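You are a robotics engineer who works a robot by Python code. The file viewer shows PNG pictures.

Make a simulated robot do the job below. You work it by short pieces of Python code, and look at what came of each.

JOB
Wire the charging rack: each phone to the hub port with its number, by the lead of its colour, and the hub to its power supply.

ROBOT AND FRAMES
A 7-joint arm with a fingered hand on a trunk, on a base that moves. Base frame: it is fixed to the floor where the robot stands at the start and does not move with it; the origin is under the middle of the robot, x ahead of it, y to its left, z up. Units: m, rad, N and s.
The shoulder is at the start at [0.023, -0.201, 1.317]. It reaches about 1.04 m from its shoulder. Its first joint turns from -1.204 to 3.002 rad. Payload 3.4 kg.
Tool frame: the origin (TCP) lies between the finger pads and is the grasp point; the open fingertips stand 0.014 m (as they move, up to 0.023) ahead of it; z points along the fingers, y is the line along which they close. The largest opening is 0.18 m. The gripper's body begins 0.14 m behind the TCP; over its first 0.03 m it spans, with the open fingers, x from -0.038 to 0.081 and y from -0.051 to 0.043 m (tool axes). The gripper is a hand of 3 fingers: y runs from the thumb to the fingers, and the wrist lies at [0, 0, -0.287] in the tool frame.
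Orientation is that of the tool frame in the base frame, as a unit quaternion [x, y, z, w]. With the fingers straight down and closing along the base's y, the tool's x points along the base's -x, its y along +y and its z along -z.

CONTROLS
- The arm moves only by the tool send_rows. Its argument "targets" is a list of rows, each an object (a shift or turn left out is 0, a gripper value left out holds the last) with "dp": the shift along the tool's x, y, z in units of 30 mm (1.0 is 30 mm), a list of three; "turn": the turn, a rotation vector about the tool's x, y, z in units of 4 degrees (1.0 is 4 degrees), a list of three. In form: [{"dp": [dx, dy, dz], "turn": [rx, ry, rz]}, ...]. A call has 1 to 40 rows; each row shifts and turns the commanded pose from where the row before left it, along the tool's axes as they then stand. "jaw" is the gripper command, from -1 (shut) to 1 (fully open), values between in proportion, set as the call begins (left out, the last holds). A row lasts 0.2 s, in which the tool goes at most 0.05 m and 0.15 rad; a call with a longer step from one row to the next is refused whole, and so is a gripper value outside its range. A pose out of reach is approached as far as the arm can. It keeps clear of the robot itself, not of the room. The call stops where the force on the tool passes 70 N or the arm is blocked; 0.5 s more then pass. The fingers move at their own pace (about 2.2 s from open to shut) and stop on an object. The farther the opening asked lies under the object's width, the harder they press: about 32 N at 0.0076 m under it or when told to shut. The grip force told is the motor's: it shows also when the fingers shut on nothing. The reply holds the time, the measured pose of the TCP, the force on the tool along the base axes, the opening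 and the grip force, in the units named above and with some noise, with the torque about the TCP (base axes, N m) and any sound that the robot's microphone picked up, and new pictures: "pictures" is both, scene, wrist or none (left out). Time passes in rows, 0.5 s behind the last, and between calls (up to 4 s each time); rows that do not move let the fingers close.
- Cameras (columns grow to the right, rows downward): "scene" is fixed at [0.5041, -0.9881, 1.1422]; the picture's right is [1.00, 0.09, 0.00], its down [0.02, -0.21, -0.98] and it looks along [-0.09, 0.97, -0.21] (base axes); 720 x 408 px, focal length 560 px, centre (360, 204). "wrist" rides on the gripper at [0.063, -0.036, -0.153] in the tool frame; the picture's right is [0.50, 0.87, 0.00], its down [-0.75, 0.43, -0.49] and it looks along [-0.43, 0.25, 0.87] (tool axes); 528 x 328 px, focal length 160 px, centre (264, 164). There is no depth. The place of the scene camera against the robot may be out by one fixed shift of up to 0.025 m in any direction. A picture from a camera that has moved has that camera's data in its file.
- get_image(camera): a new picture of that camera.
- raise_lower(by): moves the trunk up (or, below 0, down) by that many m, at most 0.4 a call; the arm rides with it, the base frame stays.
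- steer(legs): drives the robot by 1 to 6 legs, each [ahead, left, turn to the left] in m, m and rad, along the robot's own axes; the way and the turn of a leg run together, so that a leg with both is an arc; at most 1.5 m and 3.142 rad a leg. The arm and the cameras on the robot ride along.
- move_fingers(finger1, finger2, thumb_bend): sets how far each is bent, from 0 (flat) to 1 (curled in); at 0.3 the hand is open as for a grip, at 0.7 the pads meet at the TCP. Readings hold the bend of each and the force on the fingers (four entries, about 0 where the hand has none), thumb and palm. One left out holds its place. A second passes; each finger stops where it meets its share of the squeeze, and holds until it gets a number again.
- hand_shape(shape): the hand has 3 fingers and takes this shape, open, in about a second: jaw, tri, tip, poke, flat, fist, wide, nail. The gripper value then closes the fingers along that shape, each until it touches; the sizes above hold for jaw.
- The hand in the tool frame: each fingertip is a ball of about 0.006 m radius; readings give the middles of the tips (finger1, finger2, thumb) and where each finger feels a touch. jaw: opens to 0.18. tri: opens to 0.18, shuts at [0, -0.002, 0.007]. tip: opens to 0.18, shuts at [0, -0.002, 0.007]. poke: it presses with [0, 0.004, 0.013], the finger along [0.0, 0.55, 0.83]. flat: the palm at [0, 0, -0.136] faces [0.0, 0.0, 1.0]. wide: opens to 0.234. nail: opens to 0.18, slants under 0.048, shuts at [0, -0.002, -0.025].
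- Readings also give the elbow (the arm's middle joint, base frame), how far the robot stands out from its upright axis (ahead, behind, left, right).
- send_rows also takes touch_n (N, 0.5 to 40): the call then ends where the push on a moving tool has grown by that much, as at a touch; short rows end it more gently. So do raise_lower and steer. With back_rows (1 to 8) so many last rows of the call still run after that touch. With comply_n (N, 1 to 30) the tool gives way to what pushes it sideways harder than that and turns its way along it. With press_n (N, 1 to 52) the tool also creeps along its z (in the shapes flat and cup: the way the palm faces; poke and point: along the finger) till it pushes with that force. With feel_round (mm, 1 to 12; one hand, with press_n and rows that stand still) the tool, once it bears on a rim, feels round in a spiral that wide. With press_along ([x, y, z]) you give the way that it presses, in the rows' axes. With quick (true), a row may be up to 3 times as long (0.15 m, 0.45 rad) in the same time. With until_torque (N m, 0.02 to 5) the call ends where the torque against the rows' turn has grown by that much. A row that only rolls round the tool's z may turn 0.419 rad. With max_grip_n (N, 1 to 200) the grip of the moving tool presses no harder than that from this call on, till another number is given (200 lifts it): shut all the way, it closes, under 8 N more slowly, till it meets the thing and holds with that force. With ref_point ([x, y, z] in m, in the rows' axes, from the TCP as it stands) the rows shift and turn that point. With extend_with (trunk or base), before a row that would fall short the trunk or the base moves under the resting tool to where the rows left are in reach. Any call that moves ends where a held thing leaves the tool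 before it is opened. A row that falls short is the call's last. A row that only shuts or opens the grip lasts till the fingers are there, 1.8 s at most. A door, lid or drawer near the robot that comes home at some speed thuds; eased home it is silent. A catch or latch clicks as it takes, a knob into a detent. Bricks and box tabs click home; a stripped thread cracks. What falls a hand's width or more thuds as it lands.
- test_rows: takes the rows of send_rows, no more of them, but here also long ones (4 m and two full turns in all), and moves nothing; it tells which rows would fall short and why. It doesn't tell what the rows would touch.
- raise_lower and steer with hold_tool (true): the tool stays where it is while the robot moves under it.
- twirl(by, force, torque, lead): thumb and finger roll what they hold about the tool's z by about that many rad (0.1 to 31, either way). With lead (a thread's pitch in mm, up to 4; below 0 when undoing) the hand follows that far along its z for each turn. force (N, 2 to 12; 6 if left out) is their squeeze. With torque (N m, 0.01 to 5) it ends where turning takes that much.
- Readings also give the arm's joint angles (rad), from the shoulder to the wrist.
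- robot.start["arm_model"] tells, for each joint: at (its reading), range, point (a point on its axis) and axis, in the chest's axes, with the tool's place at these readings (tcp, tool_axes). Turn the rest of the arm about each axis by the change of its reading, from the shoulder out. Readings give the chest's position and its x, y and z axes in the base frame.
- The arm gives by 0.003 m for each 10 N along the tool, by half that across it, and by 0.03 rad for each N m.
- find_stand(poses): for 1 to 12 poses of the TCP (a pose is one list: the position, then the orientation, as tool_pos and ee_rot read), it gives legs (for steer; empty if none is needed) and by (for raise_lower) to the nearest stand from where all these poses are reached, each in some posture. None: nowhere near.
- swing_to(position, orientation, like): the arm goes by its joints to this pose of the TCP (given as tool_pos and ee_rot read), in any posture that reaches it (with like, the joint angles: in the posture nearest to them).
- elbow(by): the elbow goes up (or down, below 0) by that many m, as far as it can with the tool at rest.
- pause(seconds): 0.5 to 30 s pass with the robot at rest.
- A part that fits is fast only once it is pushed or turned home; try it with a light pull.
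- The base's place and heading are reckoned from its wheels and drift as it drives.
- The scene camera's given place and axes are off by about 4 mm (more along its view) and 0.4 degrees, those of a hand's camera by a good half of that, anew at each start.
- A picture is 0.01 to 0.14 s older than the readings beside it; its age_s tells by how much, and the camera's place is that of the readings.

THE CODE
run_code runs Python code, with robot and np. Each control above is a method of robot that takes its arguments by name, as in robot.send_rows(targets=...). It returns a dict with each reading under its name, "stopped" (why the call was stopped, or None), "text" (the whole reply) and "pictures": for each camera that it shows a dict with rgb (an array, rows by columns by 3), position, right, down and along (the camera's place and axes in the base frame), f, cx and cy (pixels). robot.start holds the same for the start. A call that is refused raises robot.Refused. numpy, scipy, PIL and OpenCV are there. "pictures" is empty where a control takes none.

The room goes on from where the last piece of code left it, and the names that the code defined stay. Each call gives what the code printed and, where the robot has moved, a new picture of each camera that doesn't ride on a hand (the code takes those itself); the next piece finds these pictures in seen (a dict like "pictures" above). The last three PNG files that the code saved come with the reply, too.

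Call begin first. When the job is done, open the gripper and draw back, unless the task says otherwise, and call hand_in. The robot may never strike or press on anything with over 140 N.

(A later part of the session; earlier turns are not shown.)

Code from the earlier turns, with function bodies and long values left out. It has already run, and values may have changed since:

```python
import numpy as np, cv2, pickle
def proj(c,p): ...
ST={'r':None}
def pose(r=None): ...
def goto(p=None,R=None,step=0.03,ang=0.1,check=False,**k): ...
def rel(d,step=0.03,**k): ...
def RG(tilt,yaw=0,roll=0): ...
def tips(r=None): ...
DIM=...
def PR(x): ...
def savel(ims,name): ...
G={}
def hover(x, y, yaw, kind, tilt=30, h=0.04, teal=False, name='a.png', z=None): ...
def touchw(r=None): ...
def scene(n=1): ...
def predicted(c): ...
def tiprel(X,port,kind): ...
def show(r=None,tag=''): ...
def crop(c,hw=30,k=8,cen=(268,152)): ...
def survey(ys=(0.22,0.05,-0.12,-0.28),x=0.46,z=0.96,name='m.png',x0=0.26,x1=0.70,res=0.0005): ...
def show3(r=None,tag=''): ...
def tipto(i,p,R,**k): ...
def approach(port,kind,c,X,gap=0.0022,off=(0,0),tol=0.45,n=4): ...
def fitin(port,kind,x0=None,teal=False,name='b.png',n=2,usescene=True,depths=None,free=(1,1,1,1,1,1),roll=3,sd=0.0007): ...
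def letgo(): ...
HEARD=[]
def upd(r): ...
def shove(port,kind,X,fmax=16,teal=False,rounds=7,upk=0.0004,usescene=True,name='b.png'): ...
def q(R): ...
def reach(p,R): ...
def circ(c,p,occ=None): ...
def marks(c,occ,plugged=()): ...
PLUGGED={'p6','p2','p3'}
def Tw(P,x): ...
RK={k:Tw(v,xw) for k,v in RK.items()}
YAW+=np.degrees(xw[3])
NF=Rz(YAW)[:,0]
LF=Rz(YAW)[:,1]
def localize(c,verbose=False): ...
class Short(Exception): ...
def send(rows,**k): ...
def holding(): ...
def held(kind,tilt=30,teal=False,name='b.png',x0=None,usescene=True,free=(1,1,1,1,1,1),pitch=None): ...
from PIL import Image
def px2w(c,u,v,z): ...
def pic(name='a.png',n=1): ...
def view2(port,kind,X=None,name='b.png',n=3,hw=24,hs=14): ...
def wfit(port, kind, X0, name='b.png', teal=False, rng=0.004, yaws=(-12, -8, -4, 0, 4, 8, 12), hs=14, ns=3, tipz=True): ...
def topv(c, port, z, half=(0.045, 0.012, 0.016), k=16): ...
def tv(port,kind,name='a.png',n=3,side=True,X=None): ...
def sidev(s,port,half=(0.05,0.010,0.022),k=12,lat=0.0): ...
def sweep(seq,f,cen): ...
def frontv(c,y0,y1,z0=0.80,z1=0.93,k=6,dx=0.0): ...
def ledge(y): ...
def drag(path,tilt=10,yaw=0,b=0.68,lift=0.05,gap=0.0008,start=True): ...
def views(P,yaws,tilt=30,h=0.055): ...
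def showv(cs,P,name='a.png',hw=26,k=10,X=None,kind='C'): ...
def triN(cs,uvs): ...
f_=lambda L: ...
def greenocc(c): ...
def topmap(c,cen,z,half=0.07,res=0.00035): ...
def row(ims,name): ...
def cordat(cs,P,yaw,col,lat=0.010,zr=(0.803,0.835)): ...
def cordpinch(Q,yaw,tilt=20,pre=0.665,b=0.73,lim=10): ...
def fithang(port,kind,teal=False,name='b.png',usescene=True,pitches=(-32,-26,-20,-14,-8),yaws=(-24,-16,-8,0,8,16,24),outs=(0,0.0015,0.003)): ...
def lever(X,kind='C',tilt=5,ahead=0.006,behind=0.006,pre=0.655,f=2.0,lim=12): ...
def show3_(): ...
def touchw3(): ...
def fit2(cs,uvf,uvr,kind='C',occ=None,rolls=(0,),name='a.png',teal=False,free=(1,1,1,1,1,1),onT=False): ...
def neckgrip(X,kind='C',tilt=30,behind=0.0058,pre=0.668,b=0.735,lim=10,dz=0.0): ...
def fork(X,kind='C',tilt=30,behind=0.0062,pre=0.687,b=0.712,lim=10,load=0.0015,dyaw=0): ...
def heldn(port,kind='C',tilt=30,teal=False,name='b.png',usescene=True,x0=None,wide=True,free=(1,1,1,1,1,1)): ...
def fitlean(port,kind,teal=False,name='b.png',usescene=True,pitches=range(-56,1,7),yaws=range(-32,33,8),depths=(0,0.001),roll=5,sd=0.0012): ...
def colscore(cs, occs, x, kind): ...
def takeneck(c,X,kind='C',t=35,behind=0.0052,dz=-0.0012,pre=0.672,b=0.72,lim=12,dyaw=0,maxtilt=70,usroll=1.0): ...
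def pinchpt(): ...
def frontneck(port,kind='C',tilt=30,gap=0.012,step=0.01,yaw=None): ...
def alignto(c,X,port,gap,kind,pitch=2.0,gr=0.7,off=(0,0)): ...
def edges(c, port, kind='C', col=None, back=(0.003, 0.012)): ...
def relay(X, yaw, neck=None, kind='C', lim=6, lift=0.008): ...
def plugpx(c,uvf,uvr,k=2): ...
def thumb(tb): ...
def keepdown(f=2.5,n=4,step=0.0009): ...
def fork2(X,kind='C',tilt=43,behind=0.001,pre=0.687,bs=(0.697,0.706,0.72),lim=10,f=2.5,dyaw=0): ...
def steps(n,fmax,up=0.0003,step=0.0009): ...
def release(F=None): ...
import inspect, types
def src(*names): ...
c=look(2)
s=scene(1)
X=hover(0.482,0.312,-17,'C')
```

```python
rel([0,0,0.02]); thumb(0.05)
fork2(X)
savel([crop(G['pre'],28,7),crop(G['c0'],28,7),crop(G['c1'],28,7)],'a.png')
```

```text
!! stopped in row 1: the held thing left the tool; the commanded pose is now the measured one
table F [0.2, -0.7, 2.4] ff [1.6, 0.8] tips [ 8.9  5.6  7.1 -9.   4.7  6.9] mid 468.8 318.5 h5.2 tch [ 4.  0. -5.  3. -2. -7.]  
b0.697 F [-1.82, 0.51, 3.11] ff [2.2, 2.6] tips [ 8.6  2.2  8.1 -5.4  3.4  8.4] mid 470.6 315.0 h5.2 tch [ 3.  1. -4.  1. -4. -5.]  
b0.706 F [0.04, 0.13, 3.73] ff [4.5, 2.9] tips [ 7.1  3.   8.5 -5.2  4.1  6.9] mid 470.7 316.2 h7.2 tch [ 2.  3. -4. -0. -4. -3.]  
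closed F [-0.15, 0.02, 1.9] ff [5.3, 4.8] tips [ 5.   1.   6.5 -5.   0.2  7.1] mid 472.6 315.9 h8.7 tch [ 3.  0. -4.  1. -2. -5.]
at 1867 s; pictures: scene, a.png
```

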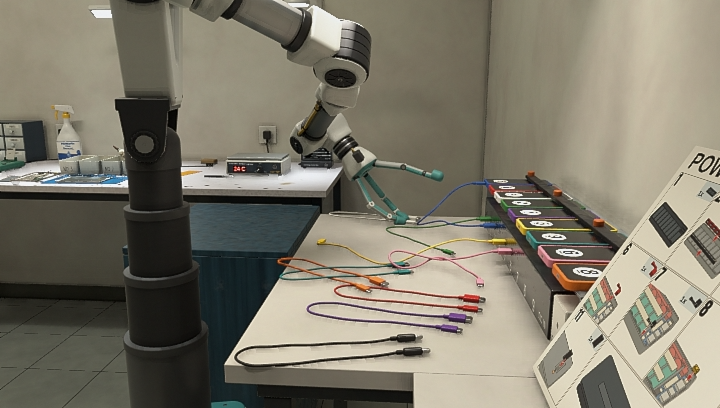

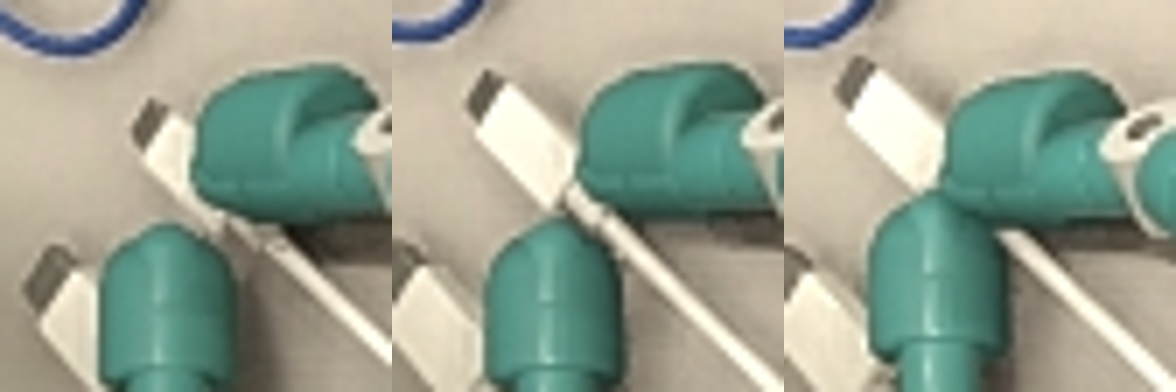

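```python
rel([0,0,0.012],step=0.003); show(wait(),'lift')
c=look(1); s=scene(1)
uv=proj(s,tips()[:2].mean(0))
savel([crop(c,28,9),crop(s,28,9,cen=tuple(int(v) for v in uv))],'a.png')
```

```text
lift F [-0.1, 0.26, 0.03] ff [4.8, 5.4] tips [ 5.1  1.9  6.6 -4.9  1.6  6. ] mid 471.3 314.8 h18.6 tch [ 4. -0. -4.  3. -3. -6.]
at 1868 s; pictures: scene, a.png
```

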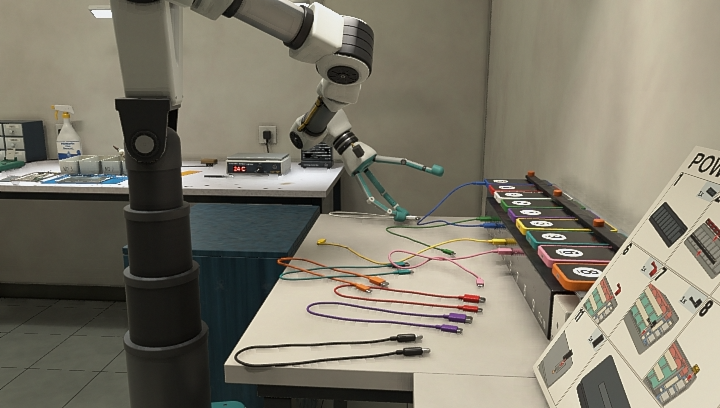

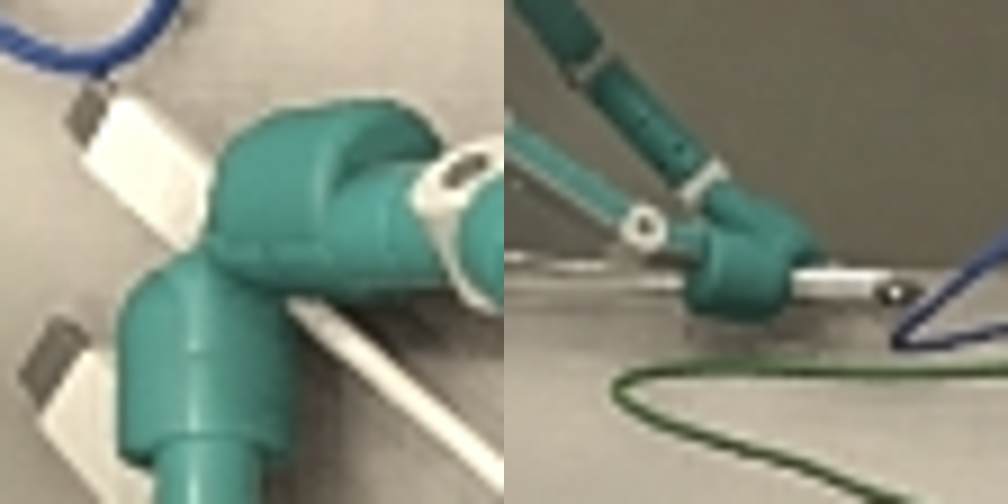

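```python
G['low']=0.004
rel([0,0,0.06],step=0.015)
R=RG(43,YAW)
goto(np.array([0.55,0.18,0.905])-R@pinchpt(),R,step=0.018,ang=0.05); show(tag='mid'); holding()
frontneck('white',tilt=43,gap=0.014,step=0.015); holding()
c,X=heldn('white',tilt=43)
print(tiprel(X,'white','C'))
```

```text
mid F [0.0, -0.1, 0.2] ff [5.1, 5.4] tips [ 5.1  1.9  6.6 -4.9  1.6  6. ] mid 550.1 180.2 h101.9 tch [ 3.  3. -5.  4. -2. -7.]  
front F [0.39, -0.16, -0.19] ff [5.2, 5.3] tips [ 5.1  1.9  6.6 -4.9  1.6  6. ] mid 615.4 161.6 h101.7 tch [ 3.  2. -4.  3. -2. -6.]  
heldn tip [-12.8  -2.8   4.4] [ 1.4 -1.4  1.7] rms 0.48 pinch [-26.3   1.6  -2.7]
[-12.8217  -2.7762   4.4019]
at 1875 s; pictures: scene, b.png
```

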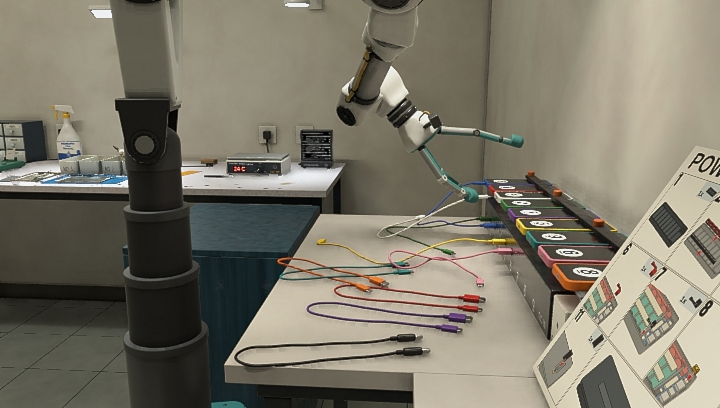

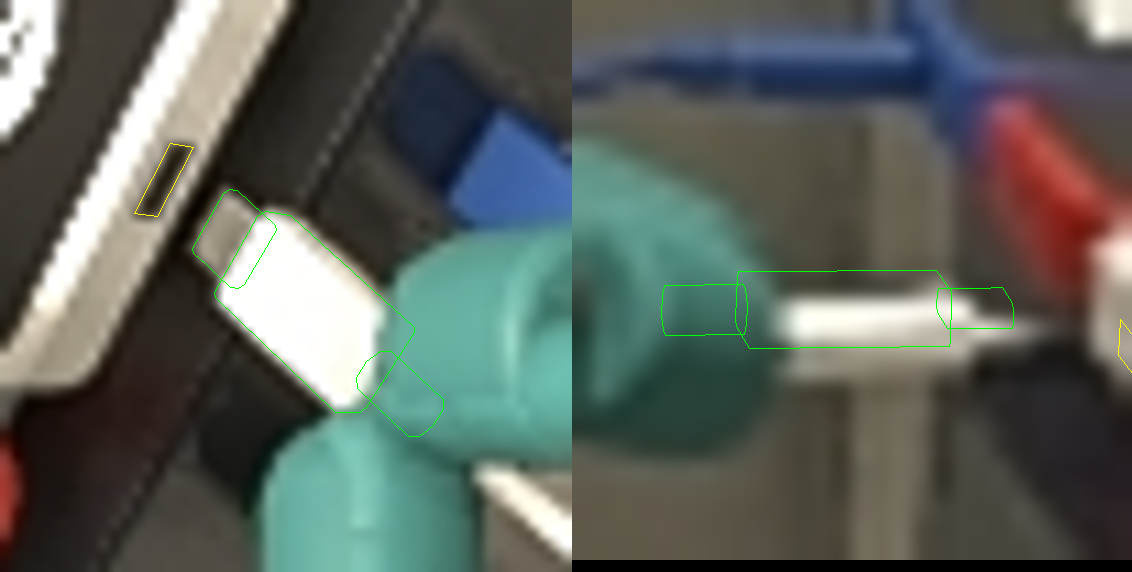

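```python
d=X[:3]-c['position']; d/=np.linalg.norm(d)
x0=X.copy(); x0[:3]+=d*0.0042; x0[4]=1
c,X=heldn('white',tilt=43,x0=x0)
show()
```

```text
heldn tip [-10.3  -1.3   1.2] [ 1.  -1.6  0.3] rms 0.43 pinch [-28.8   0.    0.8]
 F [0.39, -0.16, -0.19] ff [5.2, 5.3] tips [ 5.1  1.9  6.6 -4.9  1.6  6. ] mid 615.4 161.6 h101.7 tch [ 3.  2. -4.  3. -2. -6.]
at 1875 s; pictures: b.png
```

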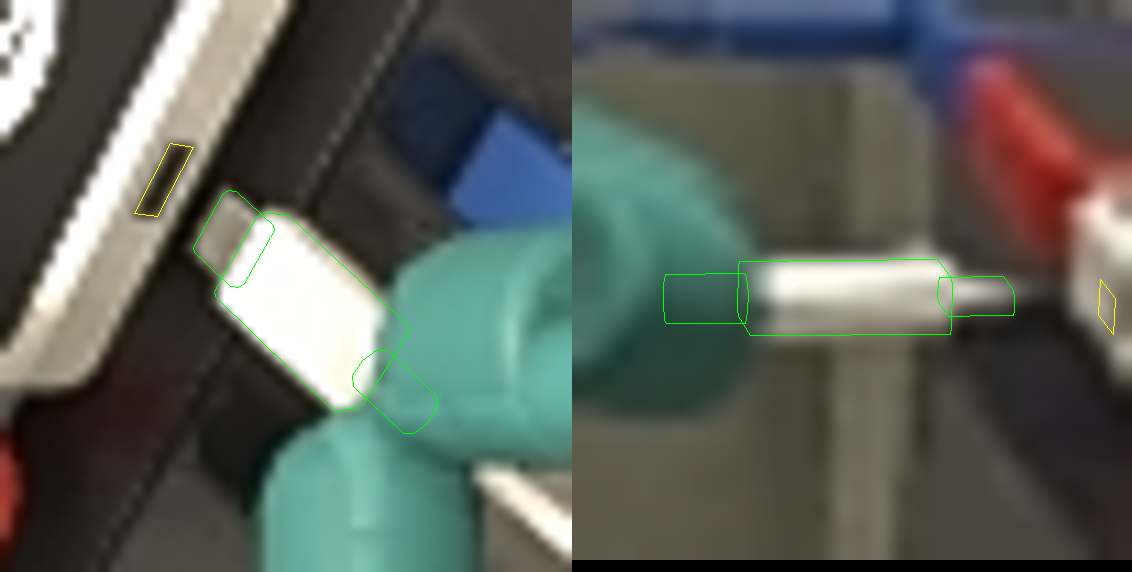

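```python
port='white'
alignto(c,X,port,0.004,'C',pitch=1.0)
c=localize(look(2)); c,X=heldn(port,tilt=43,x0=predicted(c))
c,X=approach(port,'C',c,X,gap=0.0026,tol=0.45,n=3)
show()
```

```text
heldn tip [-4.8  1.1  0.6] [ 0.7  0.3 -0.6] rms 0.42 pinch [-28.5  -0.    1. ]
appr [-2.5 -0.4 -0.4]
 F [0.16, 0.07, -0.18] ff [5.2, 5.4] tips [ 5.1  1.9  6.6 -4.9  1.6  6. ] mid 623.7 161.8 h102.7 tch [ 4.  1. -4.  3. -2. -7.]
at 1877 s; pictures: scene, b.png
```

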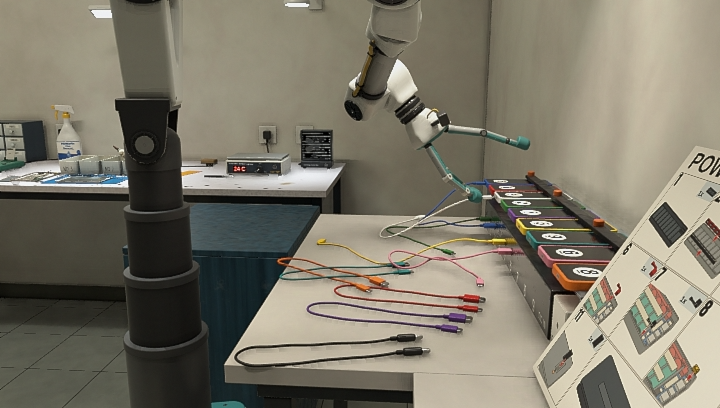

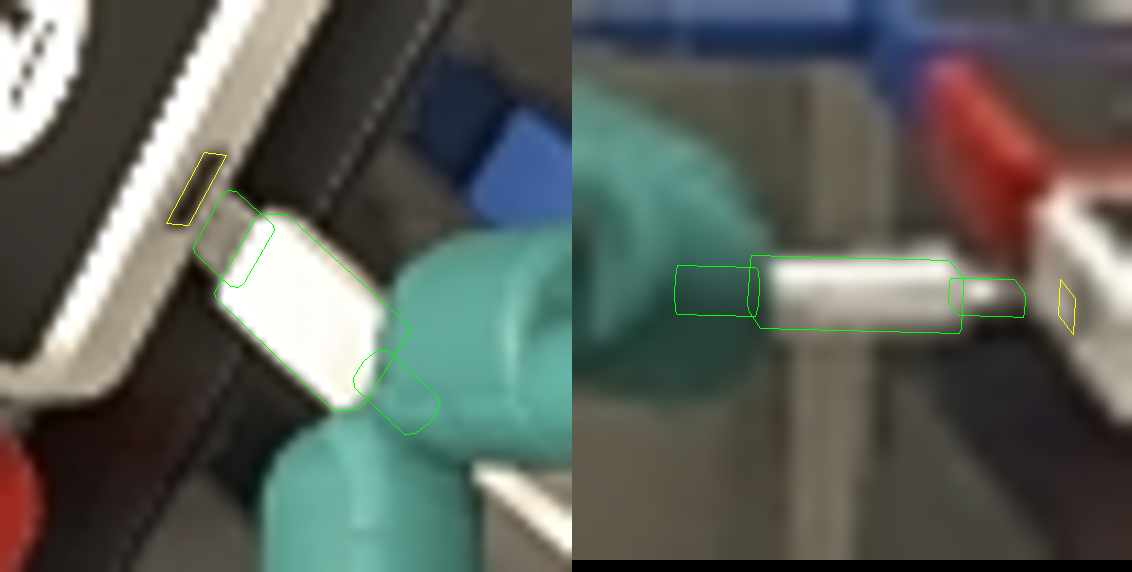

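```python
rel(NF*0.006+LF*0.0003+[0,0,0.0003],step=0.0005,touch_n=1.3); show(wait(),'touch')
steps(5,3.2,up=0.0002)
c=tv(port,'C'); print('pred',tiprel(predicted(c),port,'C').round(1))
```

```text
touch F [-0.42, -0.06, -0.03] ff [5.7, 5.4] tips [ 5.5  3.3  7.8 -4.9  1.6  6. ] mid 627.5 161.3 h102.0 tch [ 2.  2. -5.  3. -2. -8.]  
p0 F [-1.85, -0.28, -0.04] ff [6.6, 5.5] tips [ 5.5  3.3  7.8 -4.9  1.6  6. ] mid 627.9 161.6 h101.8 tch [ 3.  2. -4.  3. -2. -9.]  
p1 F [-2.3, -0.61, -0.09] ff [6.2, 5.9] tips [ 5.8  3.9  8.4 -5.2  3.3  6.7] mid 627.1 161.8 h101.4 tch [ 3.  3. -3.  4. -2. -7.]  
p2 F [-2.33, 0.17, -0.43] ff [6.0, 6.1] tips [ 5.8  3.9  8.4 -5.2  3.3  6.7] mid 627.4 161.5 h101.3 tch [ 3.  3. -5.  3. -1. -6.]  
p3 F [-3.72, -0.27, 0.05] ff [6.7, 5.9] tips [ 5.8  3.9  8.4 -4.3  4.1  7.1] mid 626.5 162.0 h101.8 tch [ 3.  2. -4.  3. -1. -7.]  
pred [2.5 0.3 0.9]
at 1884 s; pictures: scene, a.png
```

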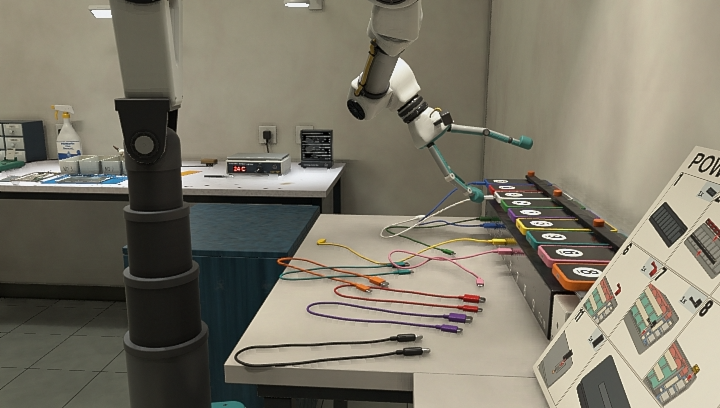

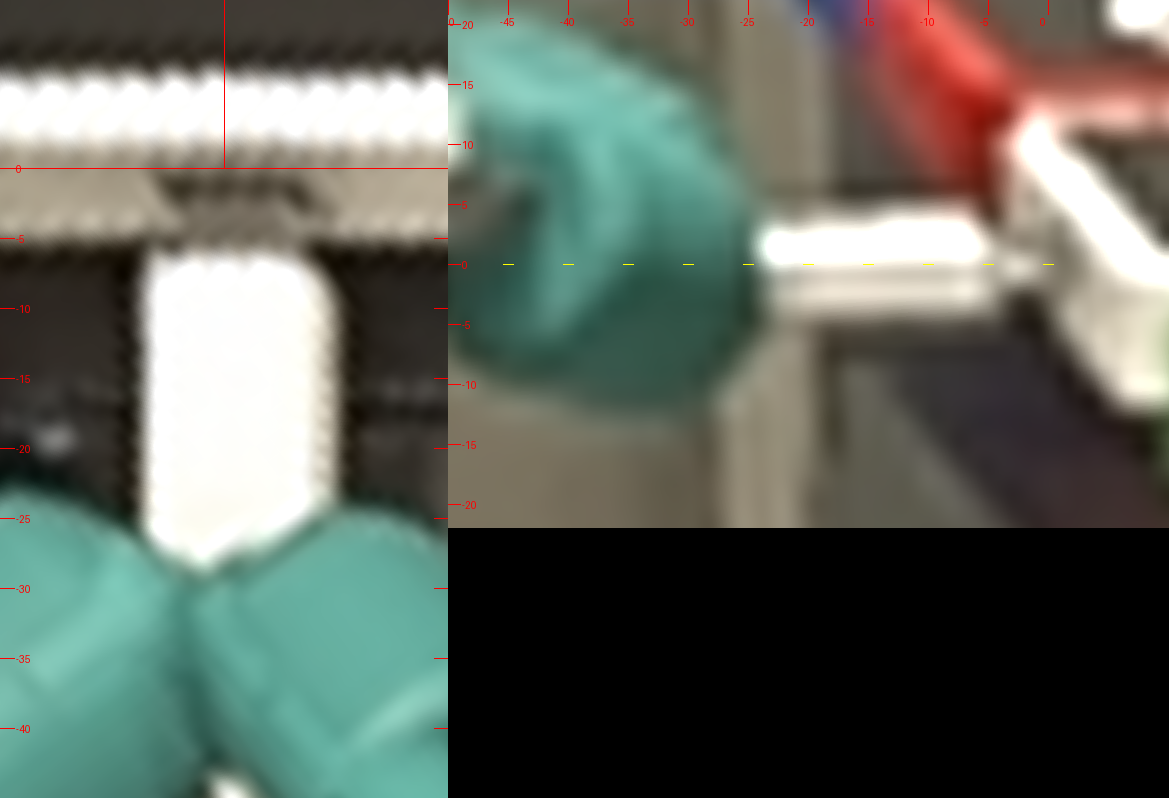

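```python
x0=predicted(c); x0[:3]-=NF*0.002
c,X=fitin(port,'C',x0,sd=0.0015)
steps(6,6.8,up=0.00012)
c=tv(port,'C')
```

```text
fit [-1.7 -3.  -0.1] rms 0.41 tip [ 0.5 -0.4  0.4]
p0 F [-4.23, -0.02, 0.02] ff [5.2, 4.9] tips [ 5.7  6.   9.  -4.8  5.8  7.2] mid 628.0 161.7 h99.1 tch [ 3.  1. -3.  4. -0. -5.]  
p1 F [-4.22, -0.46, -0.78] ff [5.5, 4.6] tips [ 4.4  6.1  7.3 -4.8  4.   7.9] mid 628.4 162.9 h99.7 tch [ 5.  0. -5.  3. -0. -6.]  
p2 F [-5.54, 0.18, -0.78] ff [5.2, 5.5] tips [ 4.4  6.1  7.3 -4.7  5.5  8.1] mid 628.4 163.5 h98.3 tch [ 5.  0. -4.  5.  0. -4.]  
p3 F [-4.94, 0.11, -0.29] ff [5.2, 5.5] tips [ 4.4  6.1  7.3 -5.9  5.4  8.2] mid 628.7 164.1 h98.7 tch [ 5. -1. -5.  3. -1. -5.]  
p4 F [-7.08, -0.04, -0.64] ff [5.6, 5.7] tips [ 5.8  7.3  7.9 -6.2  6.3  7.9] mid 628.6 163.2 h97.8 tch [ 6.  1. -3.  4. -2. -5.]
at 1888 s; pictures: scene, b.png, a.png
```

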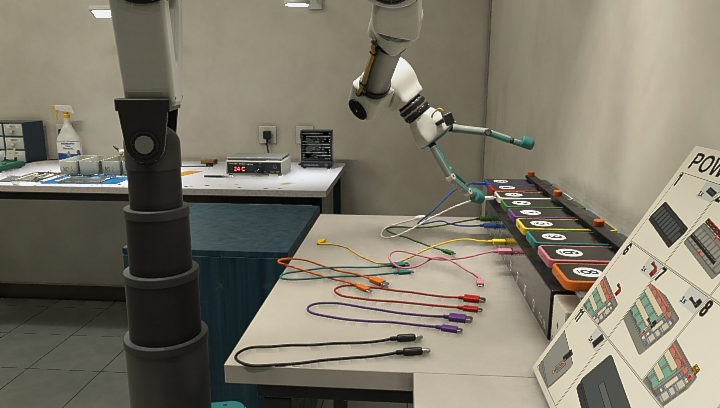

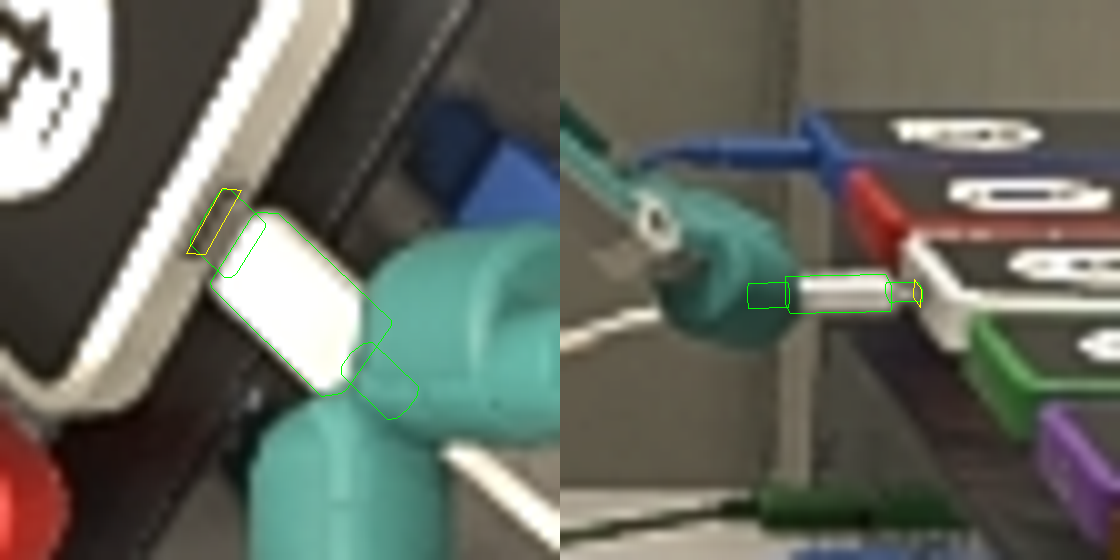

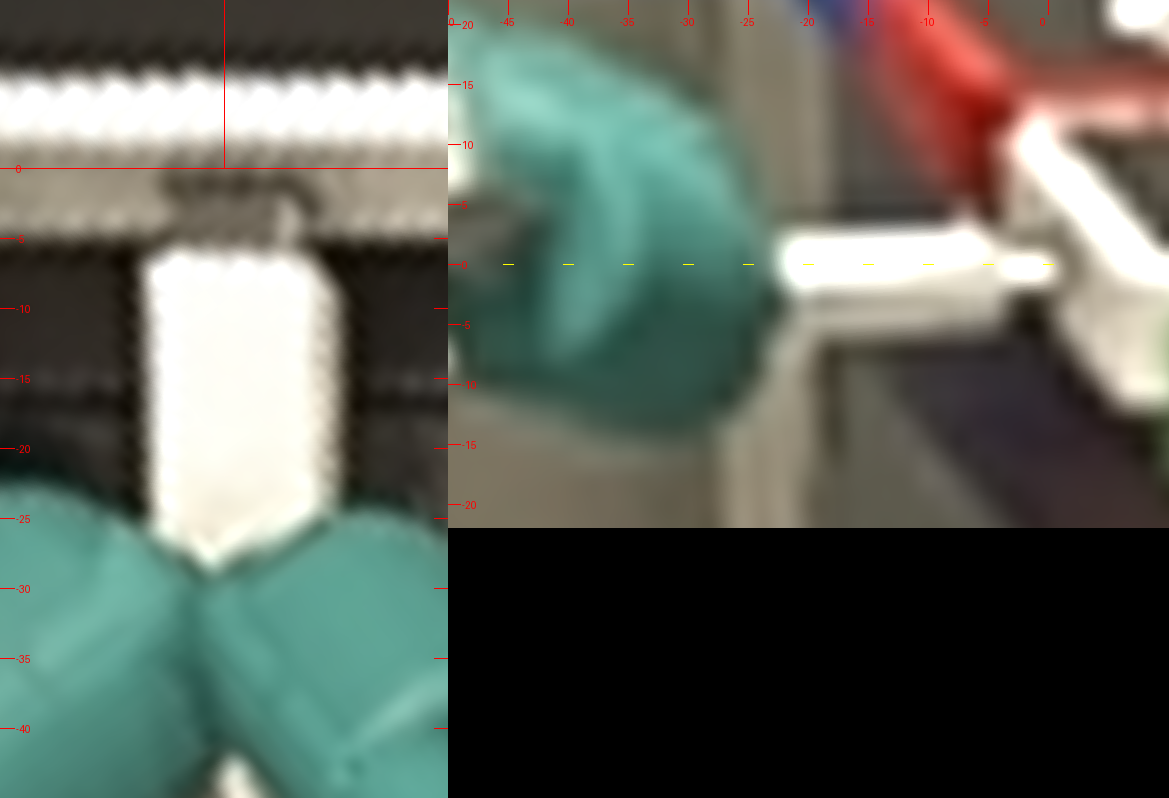

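```python
c,X=fitin(port,'C',X,depths=[0.0005,0.0015,0.0025],sd=0.001); show()
```

```text
fit [2.7 1.8 0.1] rms 0.53 tip [-0.1 -0.4  1.2]
 F [-7.08, -0.04, -0.64] ff [5.6, 5.7] tips [ 5.8  7.3  7.9 -6.2  6.3  7.9] mid 628.6 163.2 h97.8 tch [ 6.  1. -3.  4. -2. -5.]
at 1888 s; pictures: b.png
```

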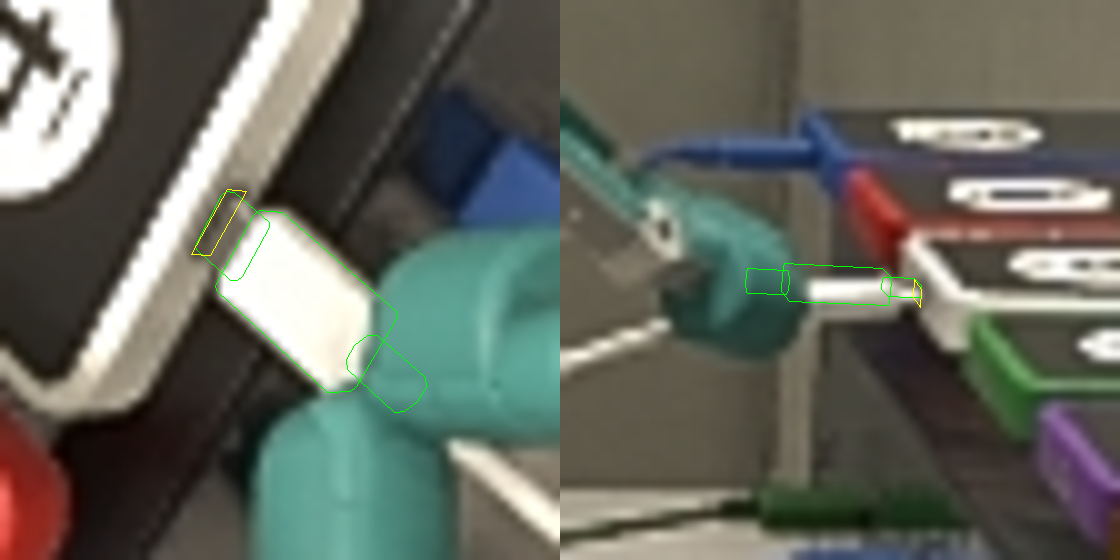

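```python
def mkX(port,kind,d,yaw,pitch,roll=0,lat=0,dz=0):
    return np.r_[RK[port]+LF*lat+[0,0,dz]-PR([0,0,0,yaw,pitch,0])[:,0]*(DIM[kind]['l']-d),yaw,pitch,roll]
c,X=fitin(port,'C',mkX(port,'C',0.0012,-2,-6),sd=0.001)
```

```text
fit [-2.3 -6.2  1.2] rms 0.39 tip [ 1.6 -0.  -0.3]
at 1888 s; pictures: b.png
```

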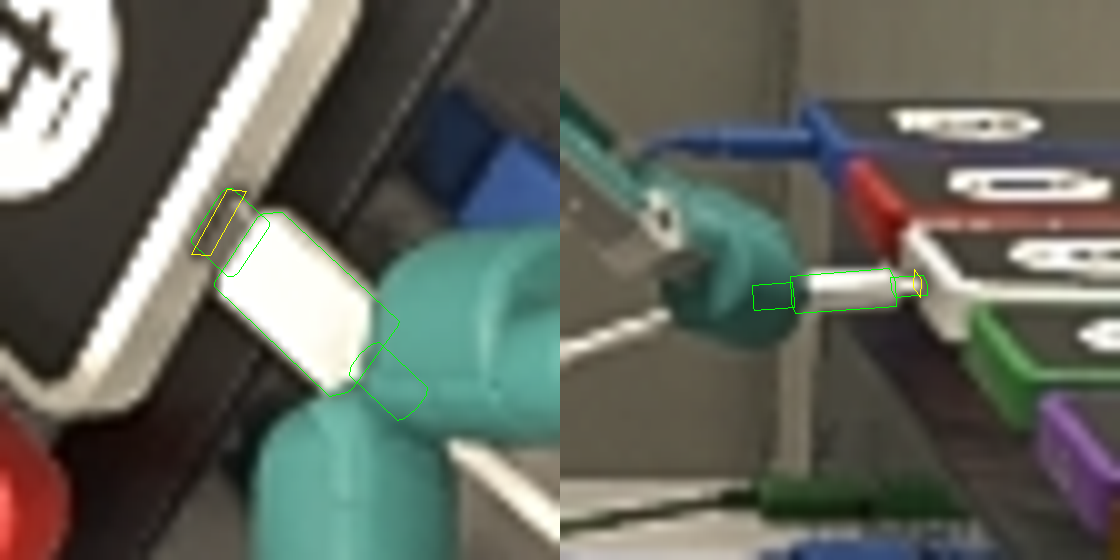

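```python
for i in range(3):
    rel(np.array([0,0,0.0009])-LF*0.0004+NF*0.0002,step=0.001); r=wait(); show(r,'sq%d'%i)
    if min(r['finger forces'][:2])<2: break
c,X=fitin(port,'C',mkX(port,'C',0.002,-1,-3),sd=0.001)
c=tv(port,'C')
```

```text
sq0 F [-6.26, 0.39, -0.41] ff [5.3, 5.6] tips [ 5.8  7.3  7.9 -6.2  6.3  7.9] mid 628.6 163.2 h98.1 tch [ 5.  1. -4.  4. -1. -4.]  
sq1 F [-6.41, -0.02, -0.61] ff [5.3, 5.6] tips [ 5.8  7.3  7.9 -6.3  4.6  8.1] mid 628.6 162.5 h101.3 tch [ 5.  1. -4.  4. -2. -5.]  
sq2 F [-6.08, 0.29, 0.19] ff [4.5, 6.3] tips [ 5.8  7.3  7.9 -5.1  6.5  8. ] mid 629.3 161.3 h100.9 tch [ 4.  3. -4.  6.  1. -2.]  
fit [ 0.4 -1.7  1.5] rms 0.40 tip [2.2 0.1 0.3]
at 1892 s; pictures: scene, b.png, a.png
```

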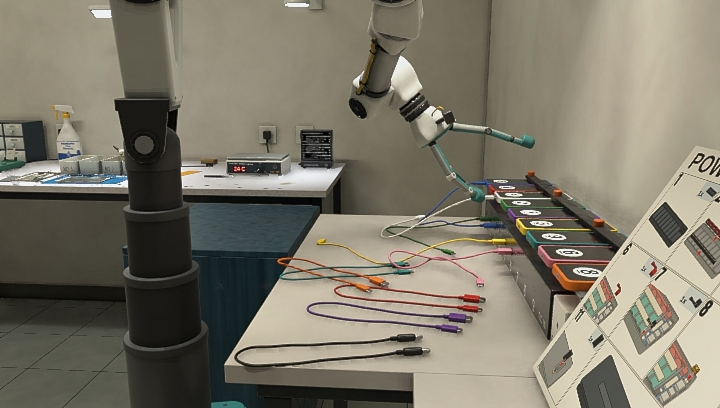

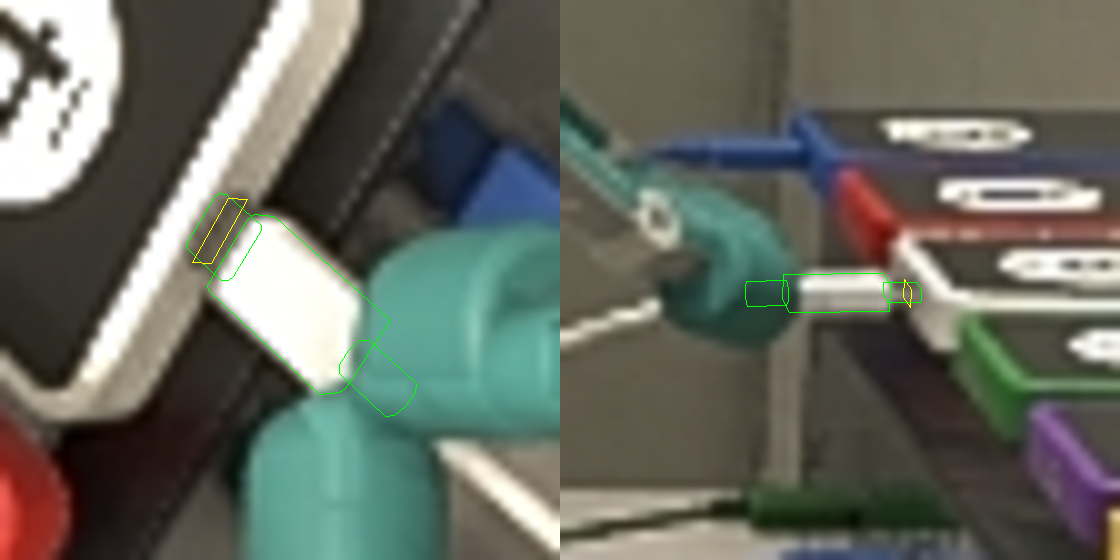

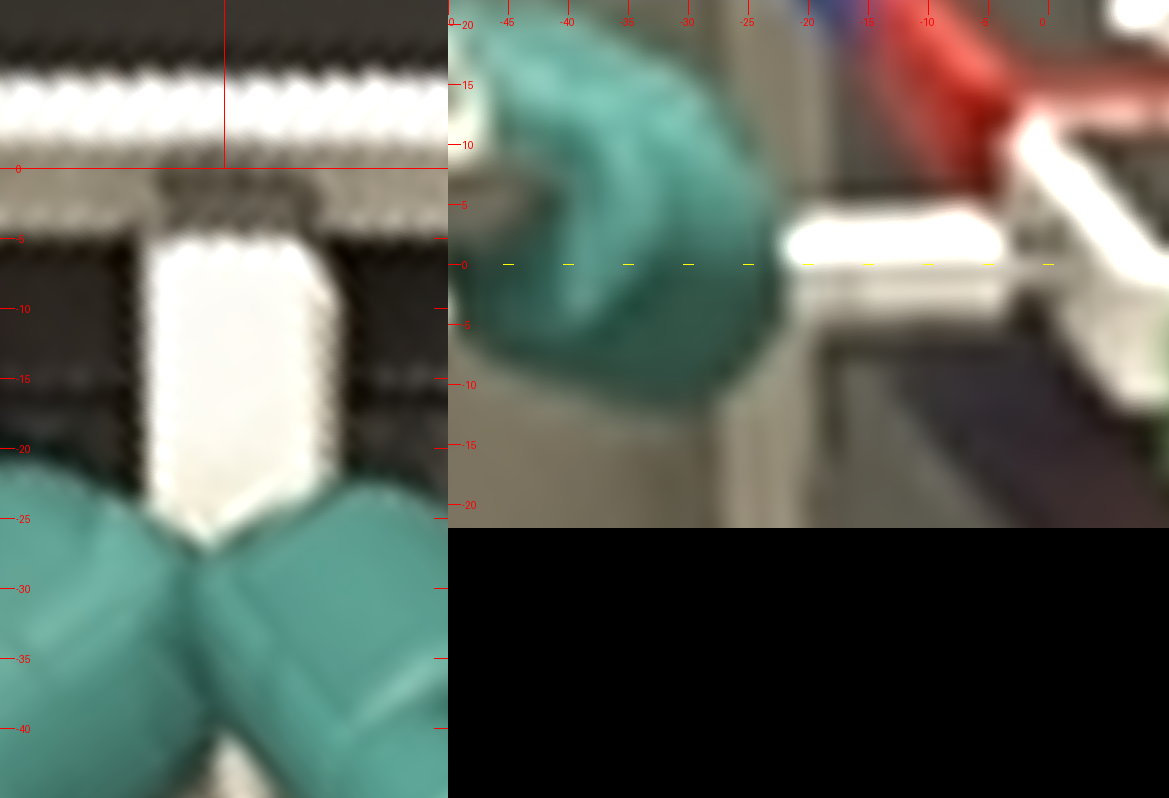

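```python
def snapped(n0): return any('snap' in h or 'click' in h for h in HEARD[n0:])
def steps2(n,fmax,up=0.0004,step=0.0009,tz=-6.5,h=None):
    n0=len(HEARD)
    for i in range(n):
        u=up
        if h is not None: u=float(np.clip(up+0.5*(h-tips()[:2,2].mean()),-0.0003,0.0011))
        rel(NF*step+[0,0,u],step=0.002);r=wait();show(r,'q%d'%i);F=-r['mean force'][0]
        t=np.nanmean((touchw(r)-tips(r)[:2])[:,2])*1000
        if snapped(n0): print('SNAP');return True
        if min(r['finger forces'][:2])<1 or F>fmax or t<tz: break
    return False
ok=steps2(8,11,up=0.0003,h=RK[port][2]+0.0015)
c=tv(port,'C')
```

```text
q0 F [-7.17, 0.22, 0.01] ff [5.2, 6.4] tips [ 5.8  7.3  7.9 -5.1  6.5  8. ] mid 629.8 161.5 h100.5 tch [ 4.  1. -4.  5.  1. -3.]  
q1 F [-7.83, 0.41, -0.12] ff [5.6, 6.5] tips [ 5.8  7.3  7.9 -5.1  6.5  8. ] mid 629.9 161.3 h100.4 tch [ 5.  1. -3.  6.  2. -4.]  
q2 F [-8.61, 1.04, -0.39] ff [5.4, 6.9] tips [ 5.1  8.2  8.4 -5.1  6.8  8. ] mid 630.4 162.7 h99.2 tch [ 5.  1. -4.  6.  1. -4.]  
q3 F [-8.96, 0.4, -0.07] ff [5.8, 6.9] tips [ 5.1  8.2  8.4 -5.1  6.8  8. ] mid 630.5 162.6 h101.2 tch [ 6.  1. -4.  6.  1. -5.]  
q4 F [-8.66, 0.41, -0.43] ff [6.3, 7.1] tips [ 5.1  8.2  8.4 -5.1  6.8  8. ] mid 631.8 161.8 h100.6 tch [ 5.  0. -4.  5.  1. -5.]  
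q5 F [-9.82, 0.82, -0.39] ff [5.1, 6.9] tips [ 4.9  9.5  9.  -6.3  8.2  7.2] mid 631.8 162.0 h99.5 tch [ 6.  0. -3.  6. -1. -5.]  
q6 F [-8.57, 0.13, -0.03] ff [5.5, 6.4] tips [ 4.9  9.5  9.  -5.7  9.1  8.3] mid 633.2 161.4 h99.0 tch [ 6. -0. -3.  5.  1. -5.]  
   >> heard: snap
q7 F [-7.91, -0.13, 0.08] ff [5.6, 5.8] tips [ 4.9  9.5  9.  -5.7  9.1  8.3] mid 634.5 162.6 h97.3 tch [ 5.  0. -3.  5. -0. -5.]  
SNAP
at 1900 s; pictures: scene, a.png
```

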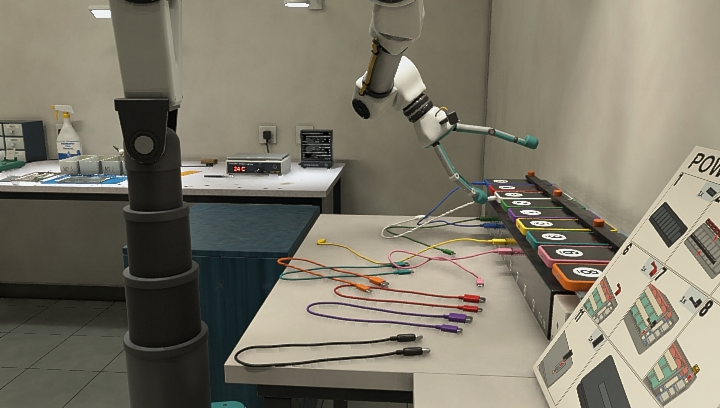

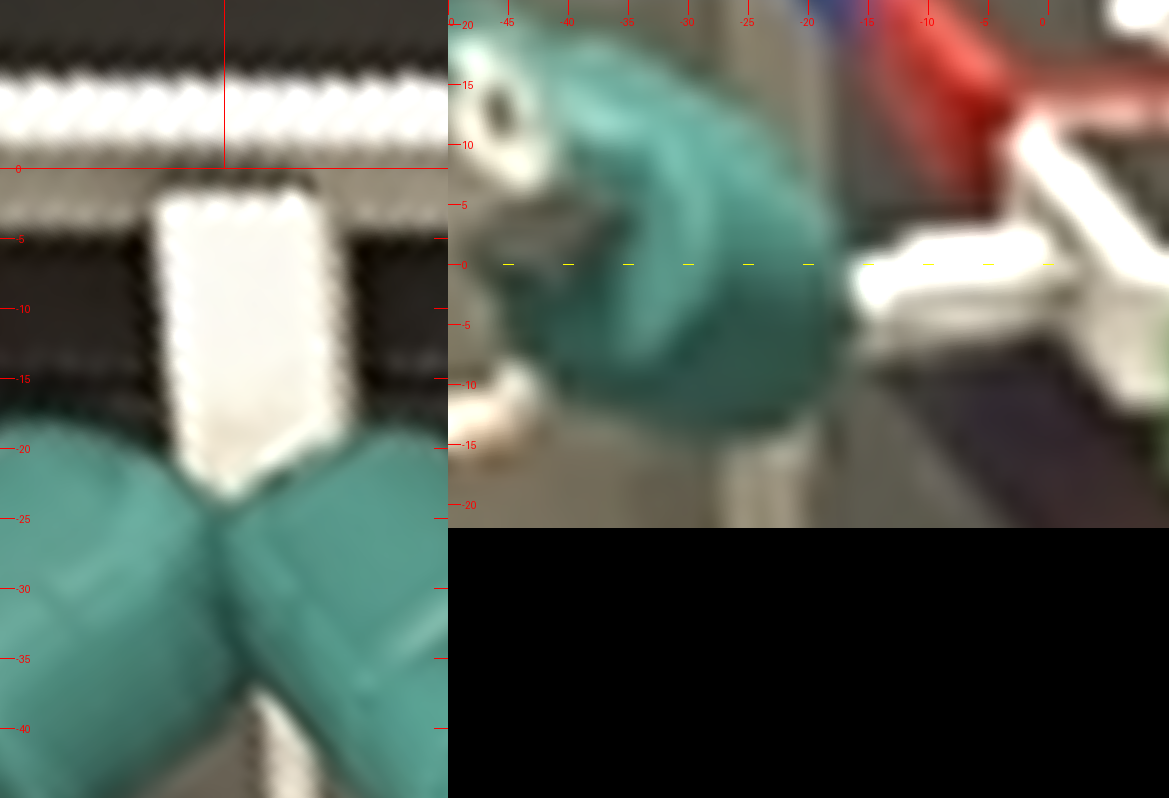

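```python
rel([0,0,0.0025],step=0.001); show(wait(),'level')
ok=steps2(2,9.5,up=0.0004)
release()
PLUGGED.add('white')
c=tv(port,'C')
```

```text
level F [-8.17, 0.13, 0.15] ff [5.9, 5.8] tips [ 4.9  9.5  9.  -5.7  9.1  8.3] mid 634.7 162.3 h101.5 tch [ 5.  0. -4.  5. -0. -5.]  
q0 F [-8.84, -0.18, 0.14] ff [6.0, 5.7] tips [ 4.9  9.5  9.  -5.7  9.1  8.3] mid 634.7 161.5 h102.2 tch [ 5.  1. -4.  6.  1. -4.]  
q1 F [-9.89, -0.35, 0.63] ff [7.0, 6.2] tips [ 4.9  9.5  9.  -5.7  9.1  8.3] mid 634.6 163.2 h101.5 tch [ 5. -0. -4.  5.  1. -4.]  
eased F [-4.2, 0.03, 1.17] ff [4.1, 4.2] tips [ 4.9  5.8  8.8 -5.9  5.6  8.4] mid 636.1 162.0 h102.4 tch [ 4.  1. -4.  4. -0. -4.]
at 1908 s; pictures: scene, a.png
```

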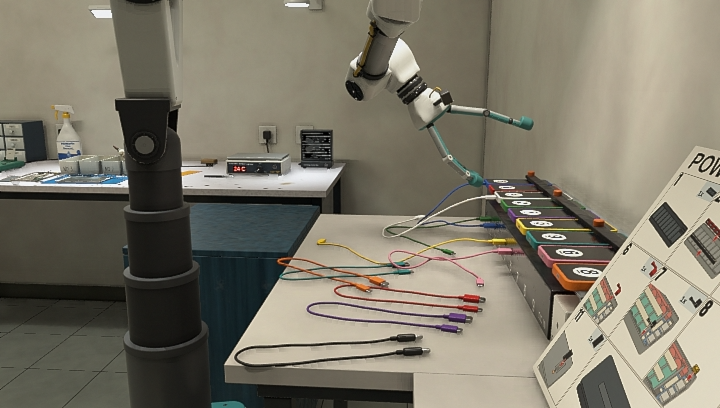

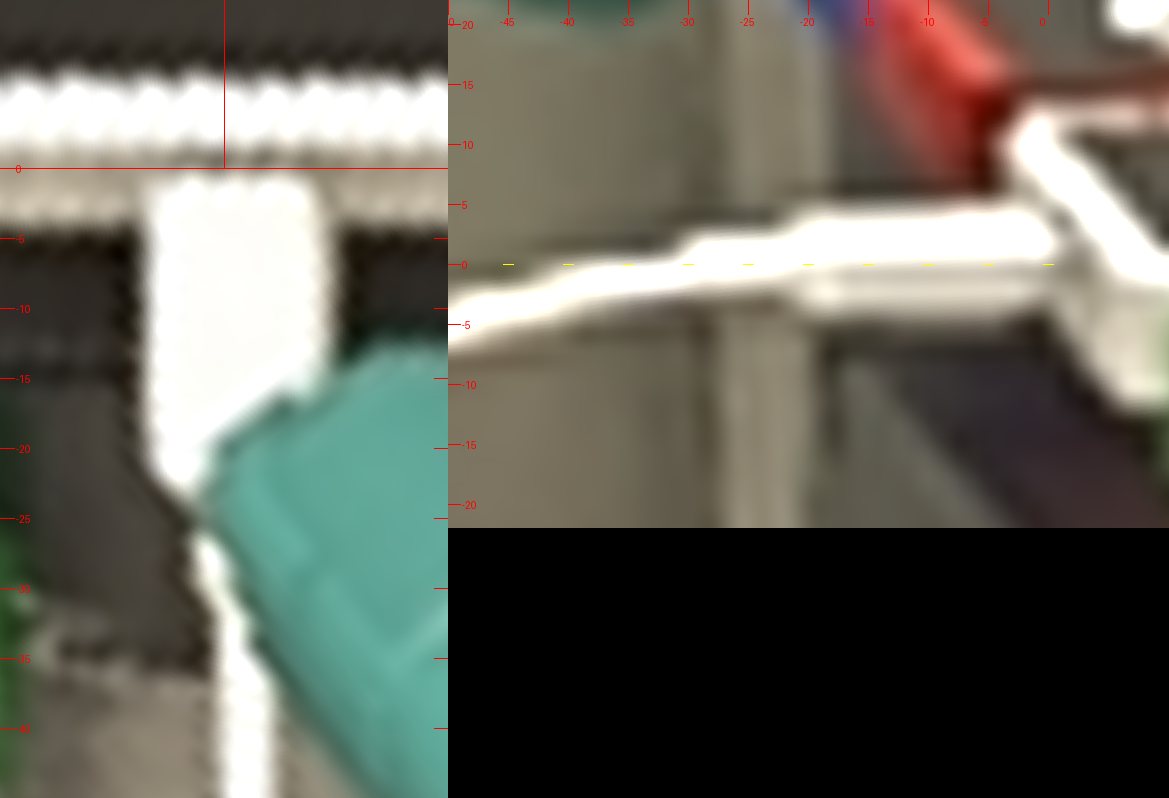

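```python
rel([-0.03,0,0.05],step=0.02)
goto(np.array([0.50,0.18,1.0]),RG(30,0),step=0.03,ang=0.08)
survey(ys=(0.25,0.08),x=0.46,z=1.0)
show3() if False else None
print(tips())
```

```text
[[ 0.4027  0.185   1.0258]
 [ 0.5843  0.0765  0.9789]
 [ 0.4025 -0.0307  1.0253]]
at 1922 s; pictures: scene, m.png
```

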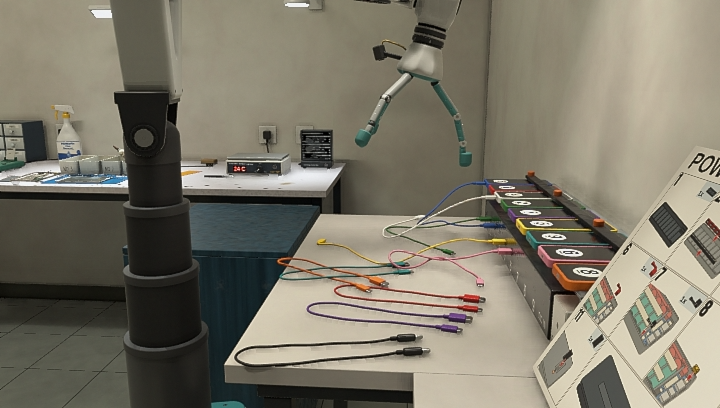

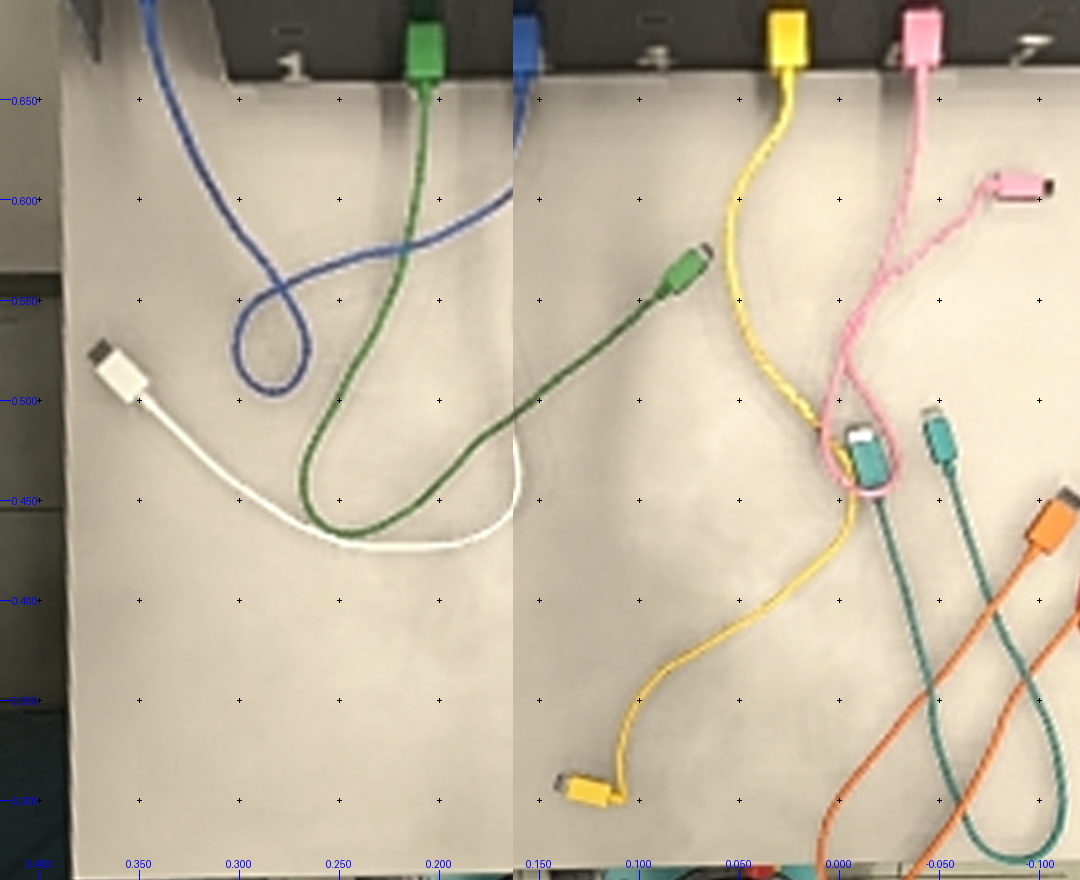

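```python
survey(ys=(-0.08,-0.26),x=0.44,z=0.99)
```

```text
at 1928 s; pictures: scene, m.png
```

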